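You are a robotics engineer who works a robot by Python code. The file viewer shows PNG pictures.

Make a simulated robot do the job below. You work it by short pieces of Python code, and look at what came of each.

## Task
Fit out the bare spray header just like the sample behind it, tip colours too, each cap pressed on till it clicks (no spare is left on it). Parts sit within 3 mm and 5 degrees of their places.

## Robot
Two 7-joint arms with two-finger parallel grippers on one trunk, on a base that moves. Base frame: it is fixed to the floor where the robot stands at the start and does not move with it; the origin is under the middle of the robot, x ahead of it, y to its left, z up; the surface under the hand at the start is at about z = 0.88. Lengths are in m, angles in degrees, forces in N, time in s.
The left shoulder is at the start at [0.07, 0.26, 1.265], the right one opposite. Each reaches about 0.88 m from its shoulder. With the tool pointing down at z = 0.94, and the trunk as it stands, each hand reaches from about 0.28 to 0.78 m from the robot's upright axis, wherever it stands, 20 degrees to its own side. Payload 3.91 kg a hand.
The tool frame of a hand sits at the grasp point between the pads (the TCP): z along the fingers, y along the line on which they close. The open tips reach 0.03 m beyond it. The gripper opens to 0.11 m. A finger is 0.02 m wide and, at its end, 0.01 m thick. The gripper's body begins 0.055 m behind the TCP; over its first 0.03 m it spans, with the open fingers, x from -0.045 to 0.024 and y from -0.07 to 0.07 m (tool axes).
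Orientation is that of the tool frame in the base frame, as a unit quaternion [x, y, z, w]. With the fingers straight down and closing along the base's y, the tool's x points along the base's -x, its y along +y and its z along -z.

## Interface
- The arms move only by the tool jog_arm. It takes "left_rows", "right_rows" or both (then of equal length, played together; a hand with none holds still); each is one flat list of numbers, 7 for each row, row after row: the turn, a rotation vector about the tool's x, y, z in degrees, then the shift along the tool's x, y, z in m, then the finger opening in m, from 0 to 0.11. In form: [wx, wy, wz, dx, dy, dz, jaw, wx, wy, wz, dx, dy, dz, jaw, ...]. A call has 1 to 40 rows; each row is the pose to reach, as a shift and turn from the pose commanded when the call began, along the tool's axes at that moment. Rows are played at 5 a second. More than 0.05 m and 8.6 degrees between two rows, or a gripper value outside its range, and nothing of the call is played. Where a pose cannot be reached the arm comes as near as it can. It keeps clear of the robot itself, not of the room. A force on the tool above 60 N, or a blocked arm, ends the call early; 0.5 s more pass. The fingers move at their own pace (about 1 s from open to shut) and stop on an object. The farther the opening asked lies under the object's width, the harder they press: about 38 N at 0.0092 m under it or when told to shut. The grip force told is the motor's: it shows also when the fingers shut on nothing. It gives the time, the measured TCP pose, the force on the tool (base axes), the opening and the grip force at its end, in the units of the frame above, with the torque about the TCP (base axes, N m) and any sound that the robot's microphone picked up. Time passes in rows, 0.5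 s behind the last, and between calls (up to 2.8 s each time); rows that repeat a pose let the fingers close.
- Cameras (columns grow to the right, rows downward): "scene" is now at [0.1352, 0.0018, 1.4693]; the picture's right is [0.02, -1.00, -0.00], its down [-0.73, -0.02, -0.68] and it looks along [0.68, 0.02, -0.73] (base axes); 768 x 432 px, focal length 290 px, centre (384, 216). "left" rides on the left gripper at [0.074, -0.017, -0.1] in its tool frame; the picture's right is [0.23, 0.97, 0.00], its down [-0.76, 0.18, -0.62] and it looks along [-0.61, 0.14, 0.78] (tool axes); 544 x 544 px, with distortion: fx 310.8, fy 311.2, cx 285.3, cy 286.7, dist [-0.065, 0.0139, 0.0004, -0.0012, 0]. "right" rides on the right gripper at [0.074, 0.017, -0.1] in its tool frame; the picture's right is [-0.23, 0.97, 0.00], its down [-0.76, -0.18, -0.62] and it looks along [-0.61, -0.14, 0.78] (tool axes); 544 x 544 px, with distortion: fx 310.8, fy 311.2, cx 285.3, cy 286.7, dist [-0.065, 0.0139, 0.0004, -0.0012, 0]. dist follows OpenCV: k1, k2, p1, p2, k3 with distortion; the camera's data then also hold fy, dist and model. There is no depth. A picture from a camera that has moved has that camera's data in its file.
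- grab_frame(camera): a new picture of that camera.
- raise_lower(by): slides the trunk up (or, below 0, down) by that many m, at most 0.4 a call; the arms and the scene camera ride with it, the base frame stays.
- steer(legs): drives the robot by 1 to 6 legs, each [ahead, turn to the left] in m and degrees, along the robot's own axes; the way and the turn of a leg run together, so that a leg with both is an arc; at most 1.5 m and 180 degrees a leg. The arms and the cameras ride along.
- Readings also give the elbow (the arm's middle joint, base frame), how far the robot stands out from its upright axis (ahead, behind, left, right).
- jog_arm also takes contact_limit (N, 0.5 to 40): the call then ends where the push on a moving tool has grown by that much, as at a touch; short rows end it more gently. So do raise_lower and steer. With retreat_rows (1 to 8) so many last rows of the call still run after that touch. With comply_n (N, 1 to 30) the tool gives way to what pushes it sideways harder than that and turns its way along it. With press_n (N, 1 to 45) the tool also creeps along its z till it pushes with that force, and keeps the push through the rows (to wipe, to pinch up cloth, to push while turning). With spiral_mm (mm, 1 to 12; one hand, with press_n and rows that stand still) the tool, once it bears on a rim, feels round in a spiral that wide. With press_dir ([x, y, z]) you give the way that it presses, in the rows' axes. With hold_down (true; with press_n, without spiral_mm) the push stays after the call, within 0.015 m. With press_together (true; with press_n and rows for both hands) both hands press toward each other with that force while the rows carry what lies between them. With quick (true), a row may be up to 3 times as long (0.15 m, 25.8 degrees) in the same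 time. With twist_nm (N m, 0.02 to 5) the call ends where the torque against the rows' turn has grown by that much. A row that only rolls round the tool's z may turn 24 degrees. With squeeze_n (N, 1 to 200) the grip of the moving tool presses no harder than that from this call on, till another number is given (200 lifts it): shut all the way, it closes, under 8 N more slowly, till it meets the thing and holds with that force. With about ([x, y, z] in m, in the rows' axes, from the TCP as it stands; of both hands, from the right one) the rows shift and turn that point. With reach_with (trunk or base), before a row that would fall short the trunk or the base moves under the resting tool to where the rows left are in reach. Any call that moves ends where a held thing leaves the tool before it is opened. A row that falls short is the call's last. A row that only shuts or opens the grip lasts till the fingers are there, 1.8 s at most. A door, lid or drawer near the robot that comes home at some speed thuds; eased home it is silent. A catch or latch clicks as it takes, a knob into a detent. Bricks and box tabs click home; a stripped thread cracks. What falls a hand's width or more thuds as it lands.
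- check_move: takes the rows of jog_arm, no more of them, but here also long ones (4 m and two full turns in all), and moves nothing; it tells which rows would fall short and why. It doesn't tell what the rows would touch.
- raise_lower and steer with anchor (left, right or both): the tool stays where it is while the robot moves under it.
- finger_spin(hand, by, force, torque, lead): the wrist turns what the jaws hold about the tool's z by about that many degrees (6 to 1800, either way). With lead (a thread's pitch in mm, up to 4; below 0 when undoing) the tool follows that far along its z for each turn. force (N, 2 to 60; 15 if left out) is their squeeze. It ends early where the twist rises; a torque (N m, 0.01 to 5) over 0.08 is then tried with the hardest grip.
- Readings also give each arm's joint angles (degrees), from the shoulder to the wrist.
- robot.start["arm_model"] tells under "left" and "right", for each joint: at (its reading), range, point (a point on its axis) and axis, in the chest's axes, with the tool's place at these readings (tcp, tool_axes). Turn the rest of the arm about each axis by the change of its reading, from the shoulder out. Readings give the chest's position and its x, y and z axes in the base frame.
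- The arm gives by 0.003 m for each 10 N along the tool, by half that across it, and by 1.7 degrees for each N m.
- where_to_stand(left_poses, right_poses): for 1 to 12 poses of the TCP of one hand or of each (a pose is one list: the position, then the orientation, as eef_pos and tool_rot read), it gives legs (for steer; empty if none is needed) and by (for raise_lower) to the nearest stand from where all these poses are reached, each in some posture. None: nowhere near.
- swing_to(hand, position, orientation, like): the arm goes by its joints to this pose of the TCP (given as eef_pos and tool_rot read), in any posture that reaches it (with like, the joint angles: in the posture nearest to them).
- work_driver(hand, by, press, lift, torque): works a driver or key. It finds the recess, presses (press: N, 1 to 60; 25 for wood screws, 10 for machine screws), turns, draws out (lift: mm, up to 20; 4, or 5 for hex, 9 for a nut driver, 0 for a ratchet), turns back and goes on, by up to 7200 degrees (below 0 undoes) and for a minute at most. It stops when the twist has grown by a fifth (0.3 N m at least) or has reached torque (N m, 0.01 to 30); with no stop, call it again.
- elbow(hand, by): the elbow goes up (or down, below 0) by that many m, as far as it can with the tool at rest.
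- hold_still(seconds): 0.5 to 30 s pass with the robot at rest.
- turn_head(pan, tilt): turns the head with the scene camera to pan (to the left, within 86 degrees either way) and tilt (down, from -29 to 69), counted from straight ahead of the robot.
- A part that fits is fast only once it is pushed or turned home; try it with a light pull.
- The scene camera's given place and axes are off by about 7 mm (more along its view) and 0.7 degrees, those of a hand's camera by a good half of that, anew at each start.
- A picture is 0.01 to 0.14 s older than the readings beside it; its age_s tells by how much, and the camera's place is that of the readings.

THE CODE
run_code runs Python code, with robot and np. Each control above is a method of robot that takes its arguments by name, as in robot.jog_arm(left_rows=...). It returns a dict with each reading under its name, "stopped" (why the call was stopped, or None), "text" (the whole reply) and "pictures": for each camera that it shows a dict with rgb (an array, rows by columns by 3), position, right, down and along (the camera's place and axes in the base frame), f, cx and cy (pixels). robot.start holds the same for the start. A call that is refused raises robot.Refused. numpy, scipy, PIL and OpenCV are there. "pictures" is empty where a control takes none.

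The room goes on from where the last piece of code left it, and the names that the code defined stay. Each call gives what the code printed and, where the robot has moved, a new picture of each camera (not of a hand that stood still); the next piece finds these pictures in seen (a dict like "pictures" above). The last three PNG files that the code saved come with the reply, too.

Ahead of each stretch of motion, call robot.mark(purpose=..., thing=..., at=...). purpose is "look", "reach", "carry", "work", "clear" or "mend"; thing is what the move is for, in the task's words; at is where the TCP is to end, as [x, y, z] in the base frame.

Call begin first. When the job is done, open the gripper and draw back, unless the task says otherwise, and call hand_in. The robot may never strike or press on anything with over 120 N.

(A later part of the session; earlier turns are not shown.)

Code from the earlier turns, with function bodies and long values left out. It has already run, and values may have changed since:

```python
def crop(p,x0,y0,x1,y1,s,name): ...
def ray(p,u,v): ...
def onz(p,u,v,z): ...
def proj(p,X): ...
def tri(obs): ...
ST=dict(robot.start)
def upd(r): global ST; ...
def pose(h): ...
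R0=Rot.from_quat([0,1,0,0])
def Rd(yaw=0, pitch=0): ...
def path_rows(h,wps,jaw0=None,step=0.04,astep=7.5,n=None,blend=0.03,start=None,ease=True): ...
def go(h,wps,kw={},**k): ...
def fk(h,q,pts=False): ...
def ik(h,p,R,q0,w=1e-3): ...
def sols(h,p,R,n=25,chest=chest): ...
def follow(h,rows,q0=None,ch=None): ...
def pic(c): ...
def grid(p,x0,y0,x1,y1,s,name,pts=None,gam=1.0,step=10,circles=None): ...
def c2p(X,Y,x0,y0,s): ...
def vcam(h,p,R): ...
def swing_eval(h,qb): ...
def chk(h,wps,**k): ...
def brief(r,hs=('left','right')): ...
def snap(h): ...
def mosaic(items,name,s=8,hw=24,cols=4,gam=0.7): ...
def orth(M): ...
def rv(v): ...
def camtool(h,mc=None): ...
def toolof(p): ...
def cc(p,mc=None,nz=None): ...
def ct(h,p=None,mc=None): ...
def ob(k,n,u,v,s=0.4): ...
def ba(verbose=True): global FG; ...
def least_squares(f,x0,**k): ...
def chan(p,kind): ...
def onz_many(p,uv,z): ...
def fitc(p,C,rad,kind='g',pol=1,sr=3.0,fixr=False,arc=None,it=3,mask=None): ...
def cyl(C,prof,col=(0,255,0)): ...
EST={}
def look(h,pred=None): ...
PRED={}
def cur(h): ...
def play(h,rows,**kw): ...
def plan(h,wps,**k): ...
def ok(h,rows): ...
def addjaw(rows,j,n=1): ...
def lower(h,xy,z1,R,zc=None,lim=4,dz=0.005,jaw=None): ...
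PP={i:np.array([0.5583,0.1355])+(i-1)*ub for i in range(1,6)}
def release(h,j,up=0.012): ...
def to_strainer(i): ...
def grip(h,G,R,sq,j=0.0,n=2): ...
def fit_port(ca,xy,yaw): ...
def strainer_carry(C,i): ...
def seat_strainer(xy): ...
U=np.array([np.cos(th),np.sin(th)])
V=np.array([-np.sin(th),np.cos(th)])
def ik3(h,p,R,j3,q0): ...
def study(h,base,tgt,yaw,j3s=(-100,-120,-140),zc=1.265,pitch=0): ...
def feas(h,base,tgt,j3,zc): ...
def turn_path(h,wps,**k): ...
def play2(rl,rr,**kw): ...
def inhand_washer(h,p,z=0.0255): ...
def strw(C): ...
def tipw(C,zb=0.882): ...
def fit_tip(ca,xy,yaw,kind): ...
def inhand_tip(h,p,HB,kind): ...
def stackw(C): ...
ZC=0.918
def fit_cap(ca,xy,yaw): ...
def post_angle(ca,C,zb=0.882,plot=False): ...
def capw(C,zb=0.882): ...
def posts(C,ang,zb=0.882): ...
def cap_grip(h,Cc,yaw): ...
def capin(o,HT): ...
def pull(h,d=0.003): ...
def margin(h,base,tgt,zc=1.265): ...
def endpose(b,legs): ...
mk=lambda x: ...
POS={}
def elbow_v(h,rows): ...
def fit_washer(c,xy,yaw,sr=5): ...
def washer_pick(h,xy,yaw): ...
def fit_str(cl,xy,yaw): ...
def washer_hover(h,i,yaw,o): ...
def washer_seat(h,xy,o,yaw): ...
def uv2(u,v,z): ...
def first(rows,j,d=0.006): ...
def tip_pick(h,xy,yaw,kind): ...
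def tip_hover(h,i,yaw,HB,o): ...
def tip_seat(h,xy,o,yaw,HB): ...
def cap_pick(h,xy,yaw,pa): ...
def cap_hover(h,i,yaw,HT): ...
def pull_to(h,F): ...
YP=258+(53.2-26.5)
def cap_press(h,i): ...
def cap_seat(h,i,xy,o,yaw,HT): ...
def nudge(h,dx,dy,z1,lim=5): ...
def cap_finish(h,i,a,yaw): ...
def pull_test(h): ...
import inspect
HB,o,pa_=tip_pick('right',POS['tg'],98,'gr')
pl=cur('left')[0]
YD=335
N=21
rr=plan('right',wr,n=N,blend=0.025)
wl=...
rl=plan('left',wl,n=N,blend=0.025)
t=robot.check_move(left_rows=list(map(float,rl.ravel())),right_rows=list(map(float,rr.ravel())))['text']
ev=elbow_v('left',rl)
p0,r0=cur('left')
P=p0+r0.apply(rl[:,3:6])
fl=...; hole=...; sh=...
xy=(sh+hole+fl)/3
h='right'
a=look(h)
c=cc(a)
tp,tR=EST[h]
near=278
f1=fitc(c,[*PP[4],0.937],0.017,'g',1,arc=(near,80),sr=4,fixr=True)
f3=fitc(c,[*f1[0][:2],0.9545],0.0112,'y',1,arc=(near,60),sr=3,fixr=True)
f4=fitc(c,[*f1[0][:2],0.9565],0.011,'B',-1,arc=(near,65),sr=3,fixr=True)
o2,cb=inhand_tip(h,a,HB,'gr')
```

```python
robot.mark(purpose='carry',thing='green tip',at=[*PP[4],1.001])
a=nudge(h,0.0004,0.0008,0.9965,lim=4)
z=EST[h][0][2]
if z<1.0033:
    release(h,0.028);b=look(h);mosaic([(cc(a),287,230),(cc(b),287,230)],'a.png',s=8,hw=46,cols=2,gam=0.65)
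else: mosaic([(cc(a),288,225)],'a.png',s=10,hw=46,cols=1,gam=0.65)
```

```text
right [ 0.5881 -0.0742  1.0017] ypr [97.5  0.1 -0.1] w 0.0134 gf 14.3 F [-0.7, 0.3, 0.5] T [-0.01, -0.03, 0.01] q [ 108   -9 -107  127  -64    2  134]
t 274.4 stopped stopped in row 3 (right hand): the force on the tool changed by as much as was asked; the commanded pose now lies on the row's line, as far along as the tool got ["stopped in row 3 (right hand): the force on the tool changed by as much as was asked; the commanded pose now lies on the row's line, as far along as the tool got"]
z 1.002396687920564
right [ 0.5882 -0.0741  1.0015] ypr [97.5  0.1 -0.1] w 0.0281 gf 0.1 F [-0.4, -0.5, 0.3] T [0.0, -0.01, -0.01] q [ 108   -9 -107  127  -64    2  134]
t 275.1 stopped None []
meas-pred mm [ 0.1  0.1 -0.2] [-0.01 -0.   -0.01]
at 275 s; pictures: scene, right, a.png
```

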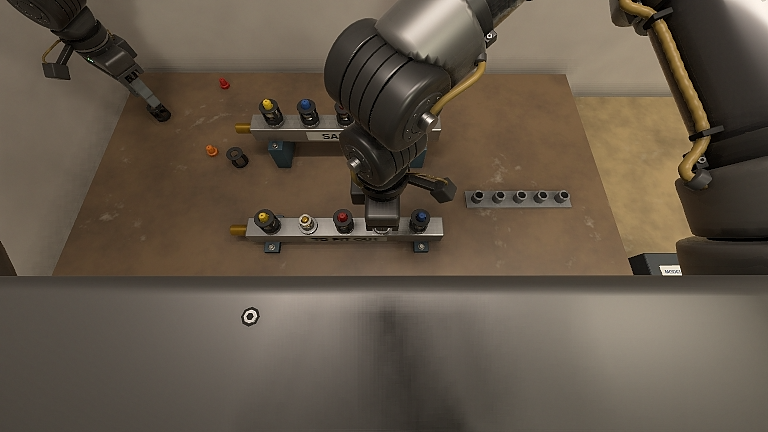

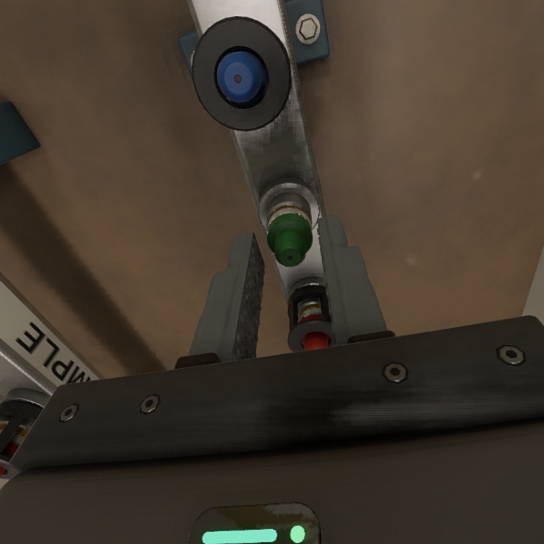

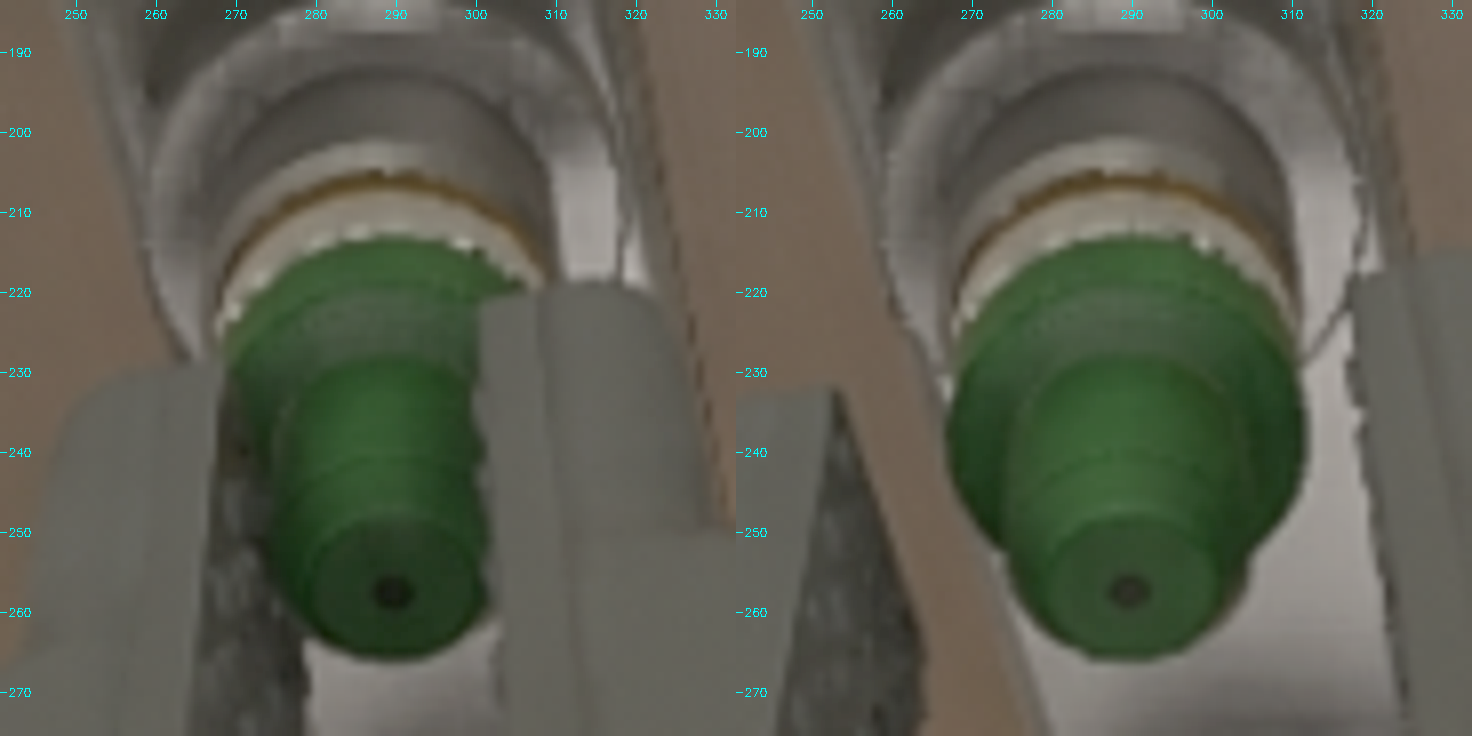

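```python
c=cc(b);tp,tR=EST['right']
f1=fitc(c,[*PP[4],0.937],0.017,'g',1,arc=(278,80),sr=4,fixr=True)
o2,cb=inhand_tip('right',b,tp[2]-0.9625,'gr');tipxy=(tp+tR.apply(o2))[:2]
print('port',f1,'tip',tipxy,'off mm',(tipxy-f1[0][:2])*1e3)
a=look('left');c=cc(a)
f1=fitc(c,[*POS['cD'][:2],ZC],0.017,[1,0,-1.1],-1,arc=(YD,110),sr=8);print('cap',f1,EST['left'][0])
print(post_angle(c,f1[0]))
pa=post_angle(c,f1[0]);pa=pa[0] if isinstance(pa,tuple) else pa
mosaic([(c,292,200,posts(f1[0][:2],pa),capw(f1[0][:2])),(c,292,200)],'a.png',s=8,hw=55,cols=2,gam=0.45)
```

```text
hole (array([-0.0007,  0.0001,  0.0175]), np.float64(0.0011838747603479787), 0.025, 72)
port (array([ 0.5884, -0.0724,  0.937 ]), 0.017, 0.062, 32) tip [ 0.5879 -0.0723] off mm [-0.4637  0.0447]
meas-pred mm [ 1.3 -1.8  6.2] [ 0.09 -0.18  0.07]
cap (array([0.8176, 0.5014, 0.918 ]), np.float64(0.017101229687621615), 0.11, 45) [0.818  0.4982 0.9682]
(np.float64(20.0), np.float64(22.1), np.float64(24.3))
at 275 s; pictures: a.png
```

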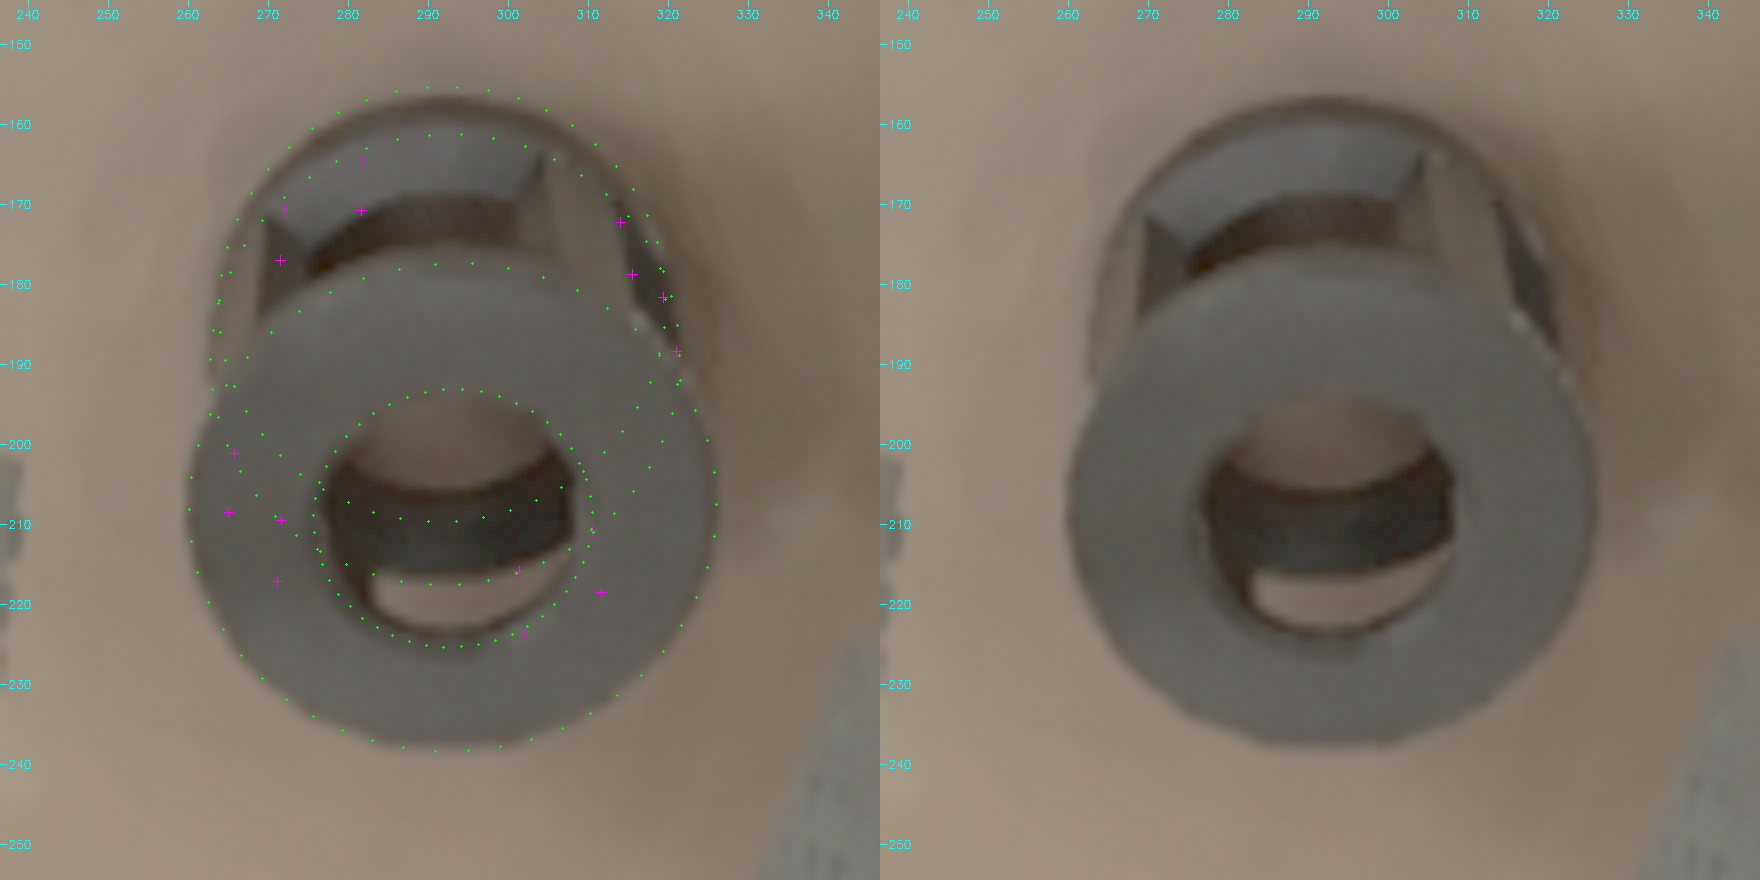

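```python
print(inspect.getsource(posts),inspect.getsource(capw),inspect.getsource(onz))
CD=f1[0][:2]
def cylang(c,uv,C,r=0.0168):
    p1=np.array(onz(c,uv,0.88)).ravel();o_=np.array(c['position']);d=p1-o_
    A=d[:2]@d[:2];B=2*d[:2]@(o_[:2]-C);Cq=(o_[:2]-C)@(o_[:2]-C)-r*r
    t=(-B-np.sqrt(B*B-4*A*Cq))/(2*A);p=o_+t*d
    return round(float(np.degrees(np.arctan2(p[1]-C[1],p[0]-C[0]))%360),1),round(p[2],4)
for uv in [(304.7,164),(305.5,170),(306.2,176),(313.3,170),(314.6,176),(315.8,182),(269.6,172),(269,178),(268.5,184)]:
    try: print(uv,cylang(c,uv,CD))
    except Exception as e: print(uv,e)
mosaic([(c,292,185,posts(CD,an)) for an in (32,36,40,44)],'a.png',s=9,hw=40,cols=2,gam=0.45)
```

```text
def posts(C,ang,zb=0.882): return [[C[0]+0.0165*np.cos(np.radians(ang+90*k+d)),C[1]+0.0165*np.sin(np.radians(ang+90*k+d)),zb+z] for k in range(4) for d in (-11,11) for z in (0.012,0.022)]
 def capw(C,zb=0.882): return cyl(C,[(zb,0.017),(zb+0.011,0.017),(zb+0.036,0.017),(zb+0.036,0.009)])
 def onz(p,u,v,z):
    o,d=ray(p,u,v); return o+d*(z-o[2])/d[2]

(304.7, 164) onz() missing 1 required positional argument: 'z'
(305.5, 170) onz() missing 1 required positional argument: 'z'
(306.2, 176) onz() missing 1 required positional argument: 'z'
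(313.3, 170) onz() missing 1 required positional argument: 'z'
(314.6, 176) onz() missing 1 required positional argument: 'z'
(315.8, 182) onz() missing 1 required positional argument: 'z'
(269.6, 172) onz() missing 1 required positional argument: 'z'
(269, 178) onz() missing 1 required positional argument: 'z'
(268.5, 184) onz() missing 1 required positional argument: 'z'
at 275 s; pictures: a.png
```

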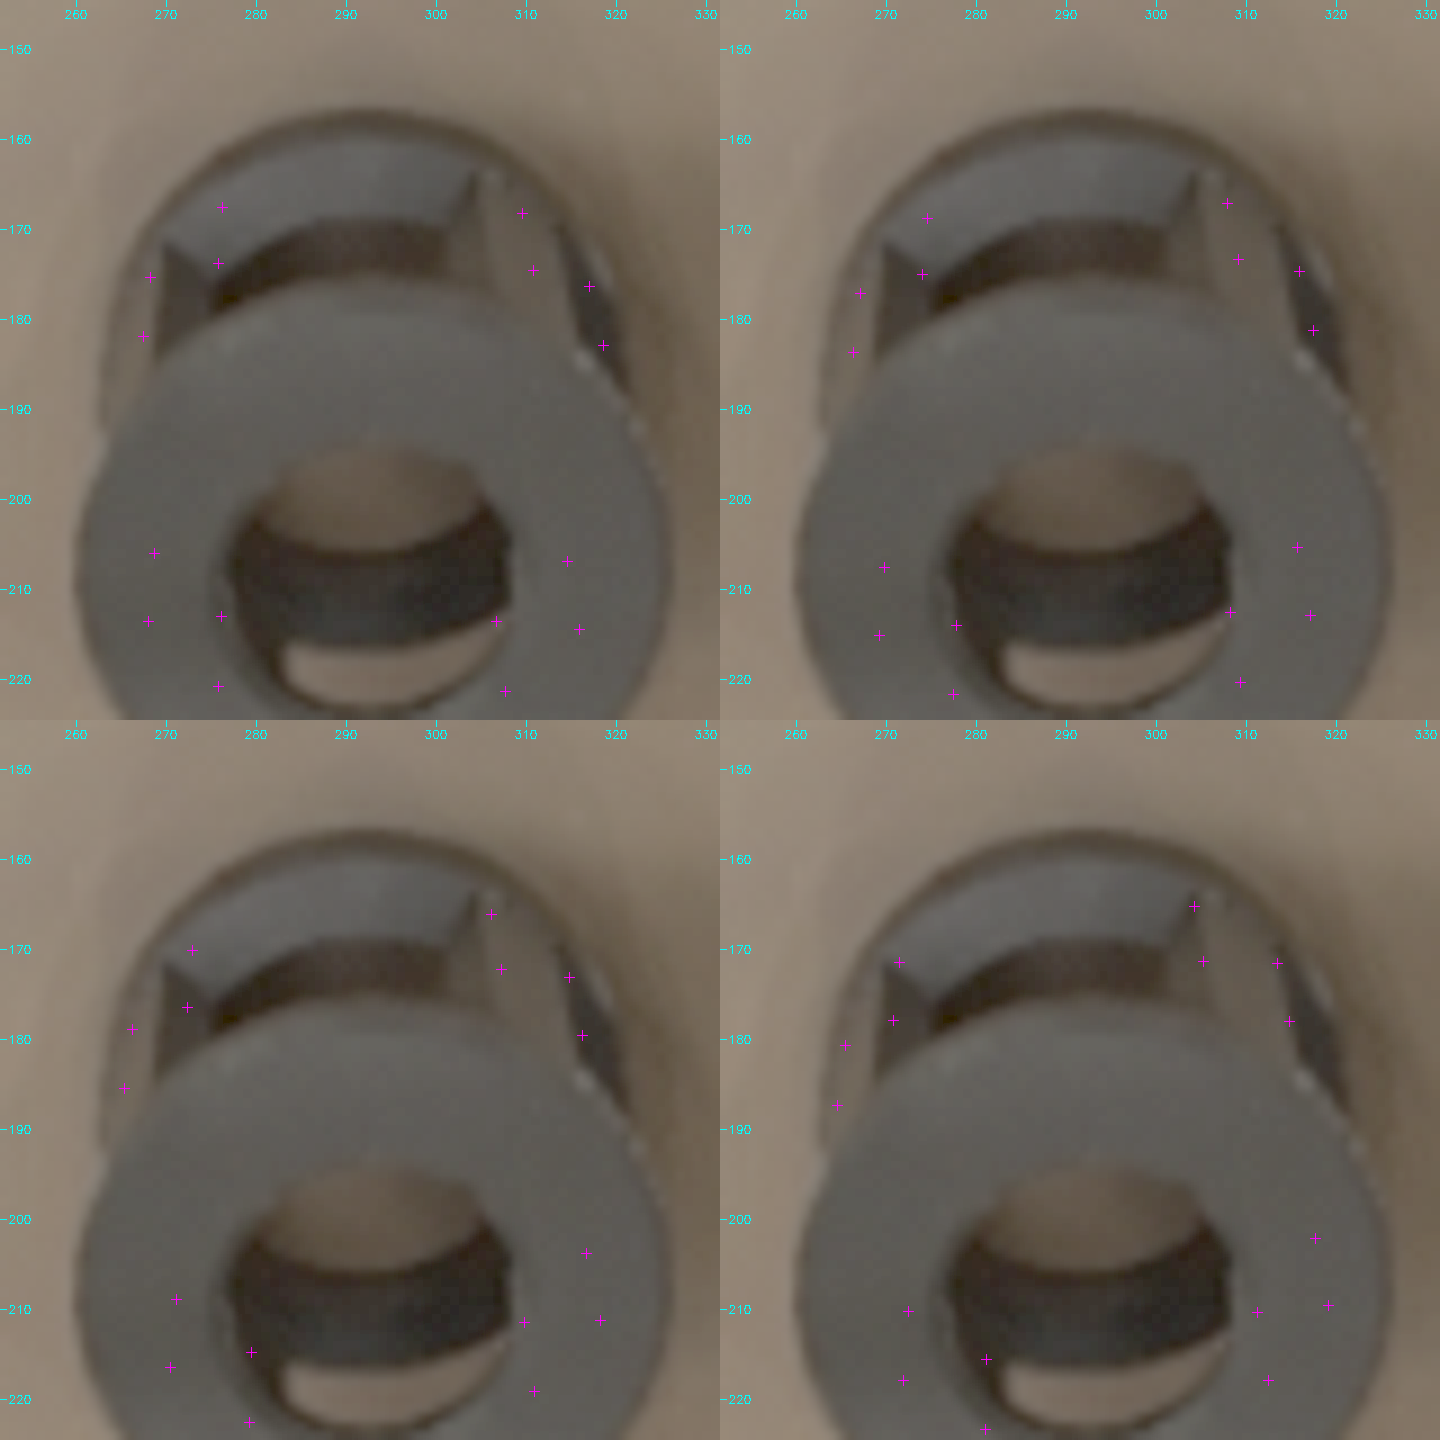

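```python
h='left';YP=YD+53.2-44.5
def to_p4(p0):
    return [(p0+[0,0,0.05],Rd(YD),0.0),(uv2(0.69,0.20,1.06),Rd(YD+4),0.0),(uv2(0.665,-0.03,1.062),Rd(YP),0.0),(np.r_[PP[4],1.06],Rd(YP),0.0),(np.r_[PP[4],1.034],Rd(YP),0.0)]
prr=cur('right')[0]
wr=[(prr+[0,0,0.05],Rd(98),0.028),(uv2(0.62,-0.30,1.06),Rd(98),0.04),(uv2(0.66,-0.48,1.08),Rd(98),0.05)]
rl=plan('left',to_p4(np.r_[CD,0.917]),n=22,blend=0.025);rr=plan('right',wr,n=12,blend=0.025);rr=np.vstack([rr,np.repeat(rr[-1:],10,0)])
t=robot.check_move(left_rows=list(map(float,rl.ravel())),right_rows=list(map(float,rr.ravel())))['text'];print(t)
if 'every row' in t:
    b,HT,o=cap_grip(h,CD,YD)
    mosaic([(ct(h,b),288,250,None,capin(o,HT))],'b.png',s=7,hw=64,cols=1,gam=0.5)
```

```text
left hand would fall short: row 16, 17, 18, 19, 20, 21, 22 (row 16: joint 5, 7 at its end (1 is at the shoulder); short by 0.023 m and 1.0 degrees; the last pose is in reach with the trunk moved by -0.35 m; with reach_with the robot looks for a place from which the rows are in reach)
at 275 s; pictures: scene
```

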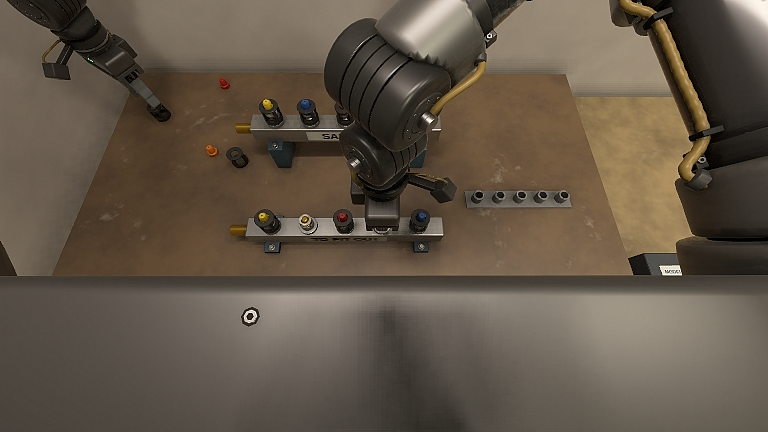

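```python
YP=YD+53.2-44.5-90
def to_p4(p0):
    return [(p0+[0,0,0.05],Rd(YD),0.0),(uv2(0.69,0.20,1.06),Rd(YD-35),0.0),(uv2(0.665,-0.03,1.062),Rd(YP+12),0.0),(np.r_[PP[4],1.06],Rd(YP),0.0),(np.r_[PP[4],1.034],Rd(YP),0.0)]
rl=plan('left',to_p4(np.r_[CD,0.917]),n=22,blend=0.025)
t=robot.check_move(left_rows=list(map(float,rl.ravel())),right_rows=list(map(float,rr.ravel())))['text'];print(t);print(elbow_v('left',rl))
if 'every row' in t:
    b,HT,o=cap_grip(h,CD,YD)
    mosaic([(ct(h,b),288,250,None,capin(o,HT))],'b.png',s=7,hw=64,cols=1,gam=0.5)
```

```text
every row is in reach
[0.329 0.352 0.368 0.379 0.387 0.391 0.393 0.392 0.384 0.364 0.339 0.311 0.28  0.248 0.214 0.181 0.149 0.115 0.08  0.047 0.032 0.029]
left [0.8177 0.5022 0.916 ] ypr [-24.8  -0.1   0.2] w 0.0336 gf 37.9 F [-0.9, 0.4, -0.2] T [0.04, -0.02, 0.01] q [  89   36 -125   38  -66   27   65]
t 277.7 stopped None []
meas-pred mm [-0.   1.3 -0.8] [ 0.18 -0.17  0.21]
cap top below TCP -0.0019866171611073735
in hand (array([ 0.0006, -0.0006, -0.002 ]), 0.017, 0.111, 19)
at 278 s; pictures: scene, left, b.png
```

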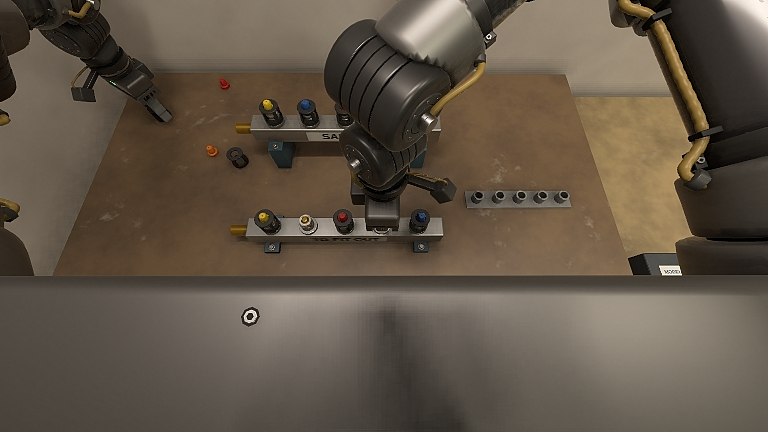

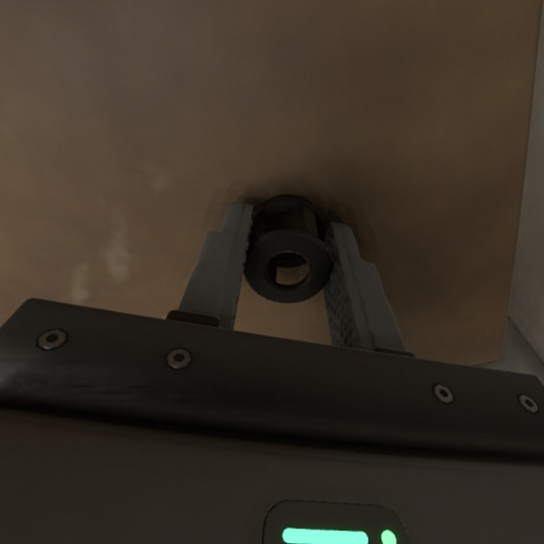

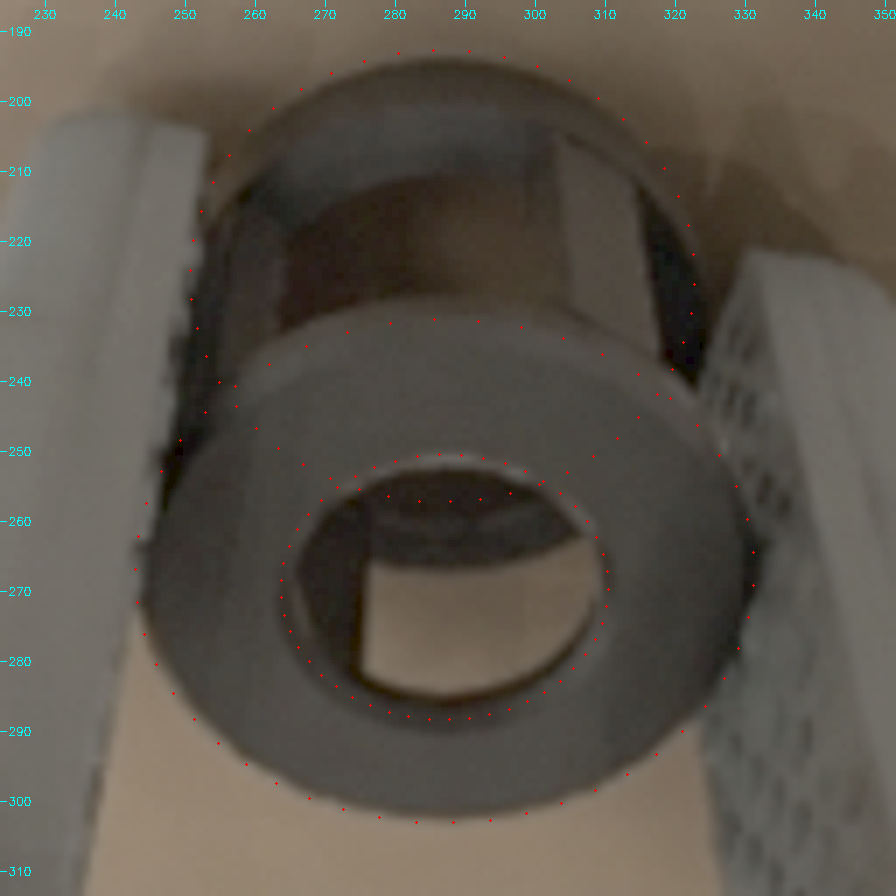

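```python
rl=plan('left',to_p4(cur('left')[0]),n=22,blend=0.025)
rr=plan('right',wr,n=12,blend=0.02);rr=np.vstack([rr,np.repeat(rr[-1:],10,0)])
p0,r0=cur('right');P=p0+r0.apply(rr[:12,3:6]);print(np.round(np.c_[P[:,:2]@U,P[:,:2]@V,P[:,2],rr[:12,6]],3).T)
p0,r0=cur('left');P=p0+r0.apply(rl[:,3:6]);print(np.round(np.c_[P[:,:2]@U,P[:,:2]@V,P[:,2]],3).T)
ev=elbow_v('left',rl);print(ev)
```

```text
[[ 0.572  0.574  0.585  0.597  0.609  0.62   0.628  0.636  0.644  0.652  0.658  0.66 ]
 [-0.156 -0.164 -0.196 -0.231 -0.266 -0.301 -0.337 -0.373 -0.408 -0.444 -0.469 -0.48 ]
 [ 1.021  1.049  1.054  1.056  1.058  1.06   1.064  1.068  1.072  1.076  1.079  1.08 ]
 [ 0.028  0.028  0.031  0.034  0.037  0.04   0.042  0.044  0.046  0.048  0.049  0.05 ]]
[[ 0.881  0.874  0.853  0.828  0.804  0.779  0.754  0.729  0.705  0.689  0.684  0.681  0.677  0.673  0.669  0.661  0.643  0.621  0.6    0.58   0.572
   0.572]
 [ 0.38   0.374  0.354  0.331  0.307  0.284  0.26   0.237  0.213  0.184  0.149  0.113  0.077  0.041  0.005 -0.03  -0.06  -0.089 -0.118 -0.145 -0.155
  -0.155]
 [ 0.934  0.964  0.98   0.992  1.004  1.016  1.028  1.041  1.053  1.06   1.06   1.061  1.061  1.061  1.062  1.062  1.062  1.061  1.061  1.057  1.045
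   1.034]]
[0.309 0.324 0.351 0.37  0.383 0.391 0.396 0.398 0.397 0.386 0.363 0.335 0.304 0.27  0.234 0.198 0.163 0.127 0.089 0.053 0.036 0.033]
at 278 s; pictures: none, as the robot has not moved
```

```python
robot.mark(purpose='carry',thing='cap',at=[*PP[4],1.034])
play2(rl,rr)
xy,g=cap_hover('left',4,YP,HT)
```

```text
left [ 0.5869 -0.0733  1.037 ] ypr [-106.4   -0.5   -0.3] w 0.0336 gf 38.1 F [-0.1, 0.3, -0.1] T [0.02, 0.01, -0.01] q [ 112   -6 -104  130  -63    7  110]
right [ 0.7217 -0.3817  1.08  ] ypr [98.4 -0.1  0.2] w 0.0504 gf 0.1 F [-1.1, -0.4, 0.7] T [-0.02, 0.02, -0.01] q [ 124   49 -120  134  -73   13   80]
t 282.6 stopped None []
meas-pred mm [-1.6 -0.9  2.3] [-0.32  0.44 -0.18]
[ 0.5872 -0.0729  1.0354]
shoulder (array([ 0.5882, -0.0711,  0.937 ]), 0.017, 0.054, 30) [0.0028 0.001  0.0984]
cap ring in hand (array([ 0.0005, -0.0005,  0.0315]), 0.017, 0.041, 12)
at 283 s; pictures: scene, right, left, a.png
```

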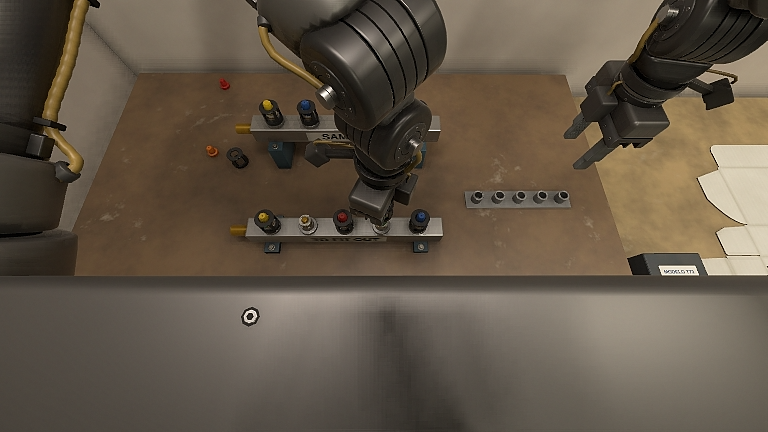

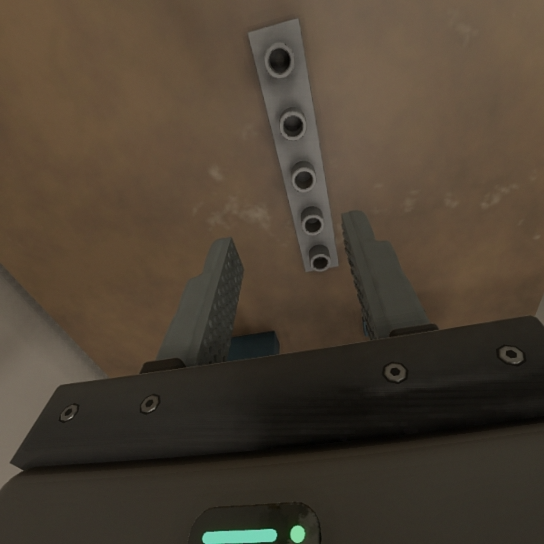

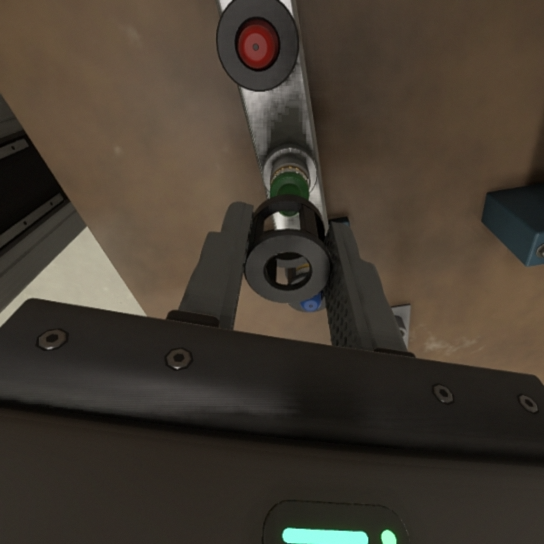

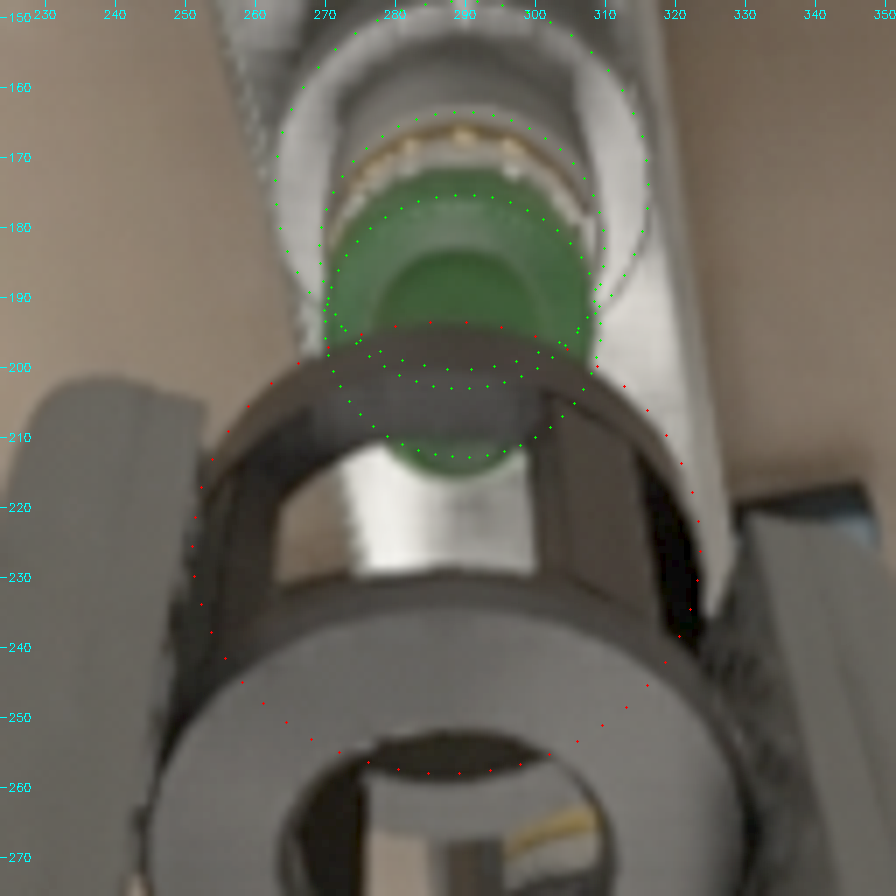

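```python
h='left'
xy,g=cap_hover(h,4,YP,HT)
robot.mark(purpose='carry',thing='cap',at=[*PP[4],0.974])
r=lower(h,xy-Rd(YP).apply([g[0],g[1],0])[:2],0.968,Rd(YP),lim=6,zc=cur(h)[0][2]-0.012)
a=look(h);tp,tR=EST[h];c=cc(a);print('z',tp[2])
if tp[2]>0.98:
    f=fitc(c,[*xy,0.937],0.017,'g',1,arc=((YP+180)%360,60),sr=4,fixr=True);print('port in tool',f,tR.inv().apply(f[0]-tp))
mosaic([(c,288,240)],'a.png',s=7,hw=64,cols=1,gam=0.55)
```

```text
[ 0.5866 -0.0732  1.0363]
shoulder (array([ 0.5876, -0.0717,  0.937 ]), 0.017, 0.055, 30) [0.0025 0.0011 0.0993]
cap ring in hand (array([ 0.0005, -0.0005,  0.0315]), 0.017, 0.038, 12)
left [ 0.589  -0.0714  0.9736] ypr [-106.7   -0.1    0.1] w 0.0336 gf 37.7 F [0.4, -0.3, -2.9] T [-0.04, 0.01, 0.01] q [ 104   -9 -111  127  -64   -2  108]
t 285.9 stopped stopped in row 14 (left hand): the force on the tool changed by as much as was asked; the commanded pose now lies on the row's line, as far along as the tool got ['heard: snap', "stopped in row 14 (left hand): the force on the tool changed by as much as was asked; the commanded pose now lies on the row's line, as far along as the tool got"]
z 0.9727508059371267
at 286 s; pictures: scene, left, a.png
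```

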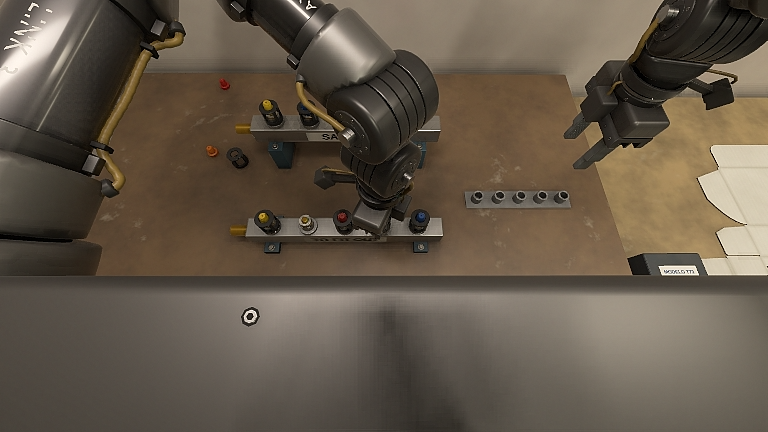

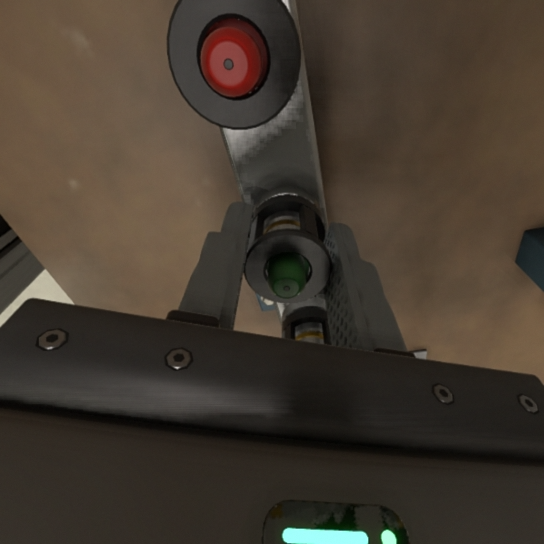

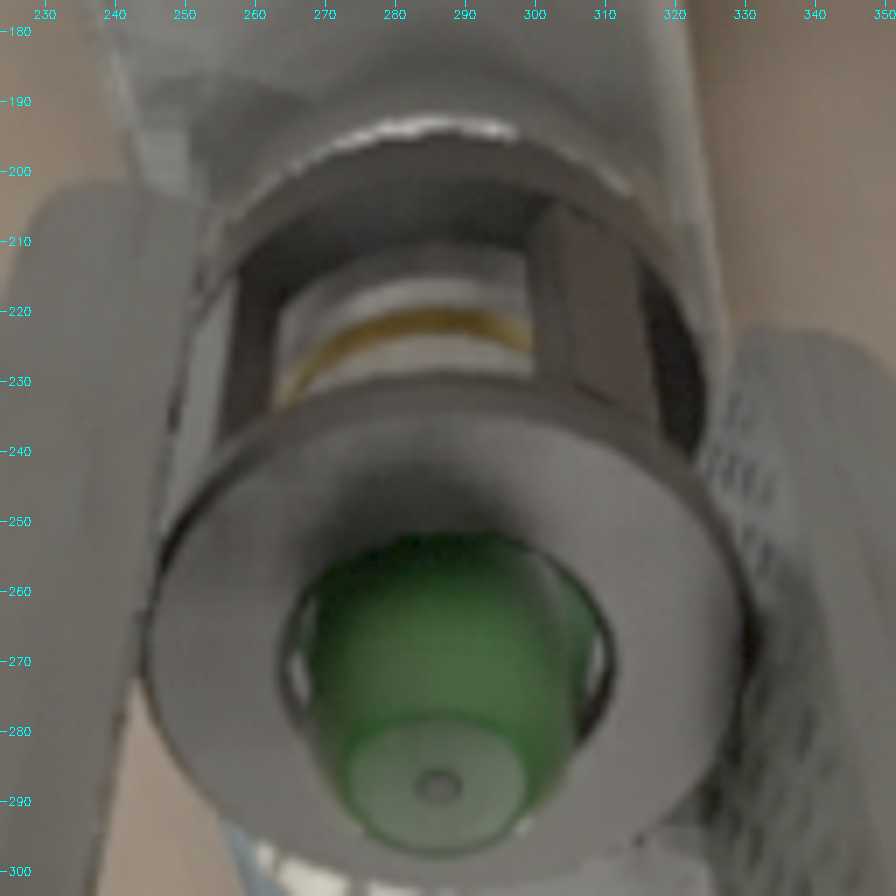

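```python
def light_pull(h,i,F=7.0):
    f=ST[h+'_wrist_force'][2];d=max(0.0005,(F+f)/2950.)
    robot.mark(purpose='work',thing='cap',at=[*PP[i],0.975])
    r=play(h,[[0,0,0,0,0,-d/2,0.0]]+[[0,0,0,0,0,-d,0.0]]*3);PRED[h]=None;EST[h]=None
    return 'pop' not in r['text'] and ST[h+'_wrist_force'][2]<-0.6*F
print(light_pull(h,4))
b=look(h);print(EST[h][0])
mosaic([(cc(a),288,240),(cc(b),288,240)],'a.png',s=7,hw=64,cols=2,gam=0.55)
```

```text
left [ 0.589  -0.0714  0.9736] ypr [-106.7   -0.1    0.1] w 0.0336 gf 38.0 F [-1.3, -0.2, -5.8] T [0.02, 0.0, -0.02] q [ 104   -9 -111  127  -64   -2  108]
t 286.8 stopped None []
True
[ 0.5884 -0.071   0.9728]
at 287 s; pictures: scene, a.png
```

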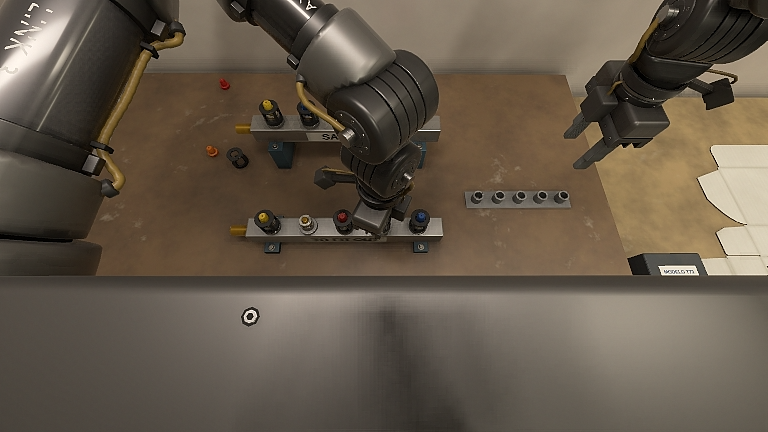

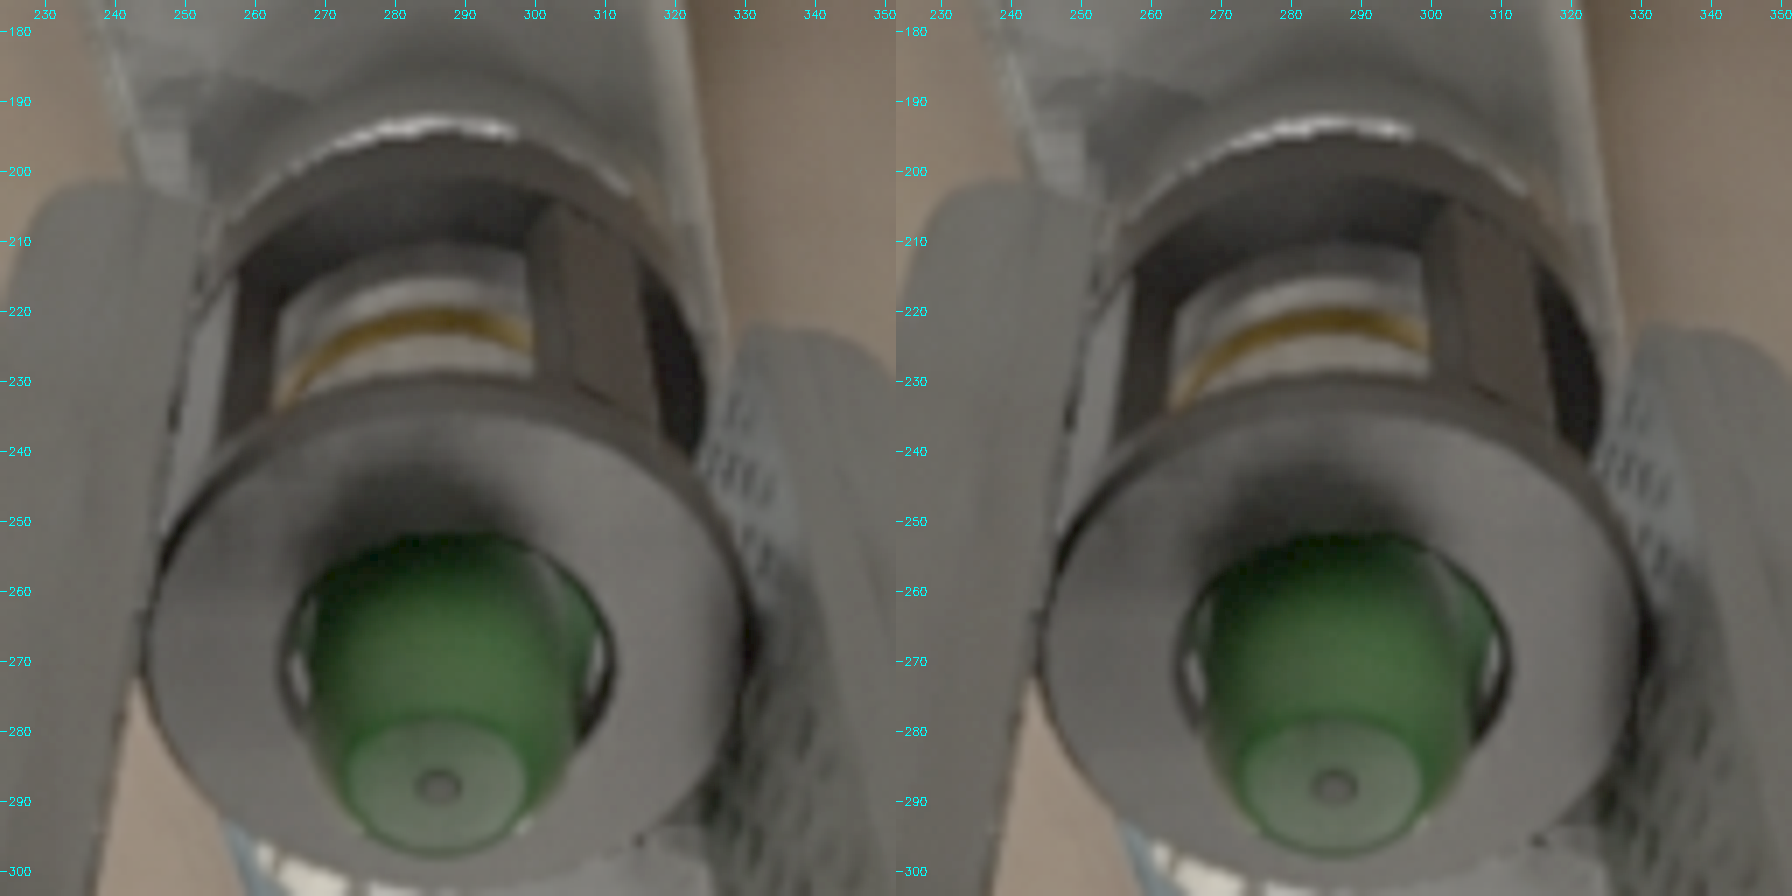

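```python
r=play(h,[[0,0,0,0,0,-0.0005,0.0]]*3);PRED[h]=None;EST[h]=None
if 'pop' not in r['text'] and ST['left_wrist_force'][2]<-5:
    release(h,0.046)
b=look(h);print(EST[h][0])
mosaic([(cc(b),288,240)],'a.png',s=7,hw=64,cols=1,gam=0.55)
print(ST['chest position'],POS['b2'],POS['cB'])
```

```text
left [ 0.5893 -0.0723  0.9769] ypr [-106.     0.3   -0. ] w 0.0336 gf 37.8 F [-0.8, 0.7, -0.6] T [0.05, 0.04, 0.03] q [ 104   -9 -110  127  -64   -2  109]
t 287.6 stopped None ['heard: pop']
[ 0.5884 -0.0717  0.9769]
[0.2829, -0.1179, 1.2691] [0.8441 0.2067] [0.7173 0.2738]
at 288 s; pictures: scene, left, a.png
```

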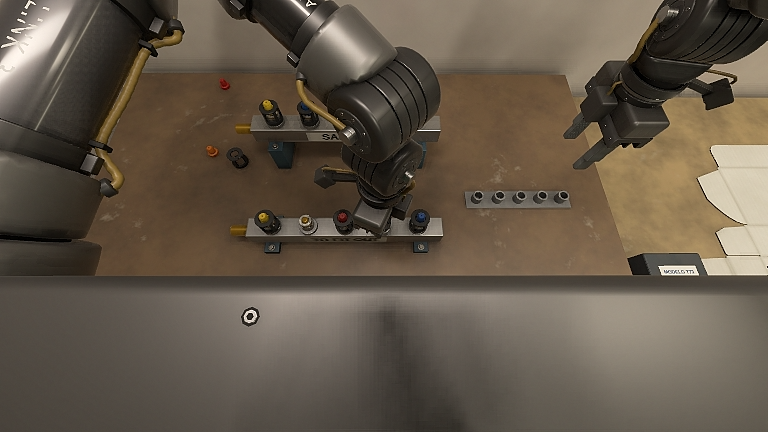

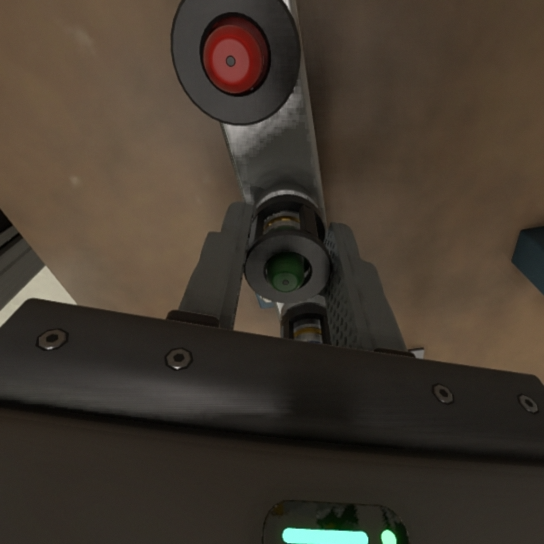

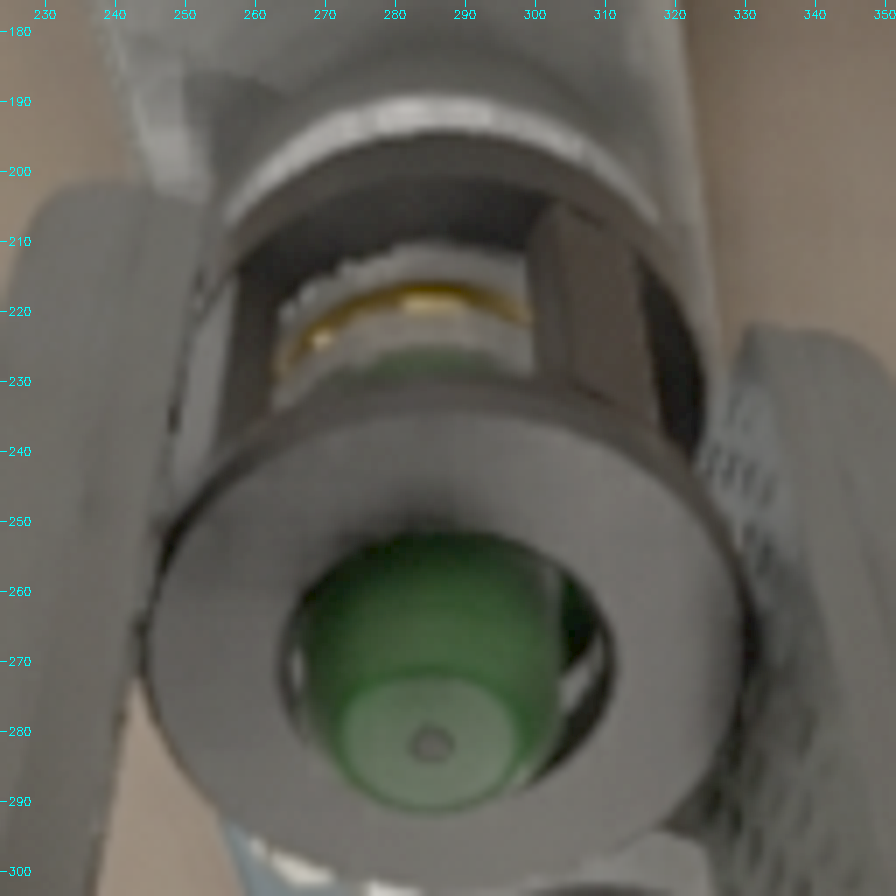

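```python
def lift_clear(h,i,yaw,z1=0.995):
    p0,r0=cur(h)
    robot.mark(purpose='mend',thing='cap',at=[*PP[i],z1])
    dR=(r0.inv()*Rd(yaw)).as_rotvec(degrees=True)
    play(h,[list(k/3*dR)+list(r0.inv().apply([0,0,k/3*(z1-p0[2])]))+[0.0] for k in (1,2,3)])
    a=look(h);c=cc(a);tp,tR=EST[h];print(tp)
    f=fitc(c,[*PP[i],0.937],0.017,'g',1,arc=((yaw+180)%360,60),sr=4,fixr=True);pt=tR.inv().apply(f[0]-tp);print('shoulder',f,'port in tool',pt)
    g=fitc(ct(h,a),[0,0,HT+0.0335],0.017,'g',-1,arc=(0,55),sr=3,fixr=True);print('cap ring in hand',g)
    mosaic([(c,288,235,None,cyl(f[0],[(0.937,0.017),(0.952,0.0122)])+cyl(tp+tR.apply([g[0][0],g[0][1],0]),[(tp[2]-HT-0.0335,0.017),(tp[2]-HT,0.017)],(255,0,0)))],'a.png',s=7,hw=64,cols=1,gam=0.55)
    return pt[:2]-g[0][:2]
off=lift_clear(h,4,YP);print(off)
```

```text
left [ 0.5882 -0.0723  0.9962] ypr [-106.6   -0.     0.3] w 0.0336 gf 37.5 F [1.1, -0.3, 0.1] T [-0.01, -0.02, 0.0] q [ 106   -8 -108  128  -64    0  109]
t 288.4 stopped None []
meas-pred mm [-0.1 -1.3  0.1] [-0.16 -0.19 -0.2 ]
[ 0.5884 -0.0724  0.995 ]
shoulder (array([ 0.588 , -0.0723,  0.937 ]), 0.017, 0.049, 24) port in tool [ 0.0001 -0.0006  0.058 ]
cap ring in hand (array([ 0.0005, -0.0005,  0.0315]), 0.017, 0.047, 20)
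[-0.0004 -0.0001]
at 288 s; pictures: scene, left, a.png
```

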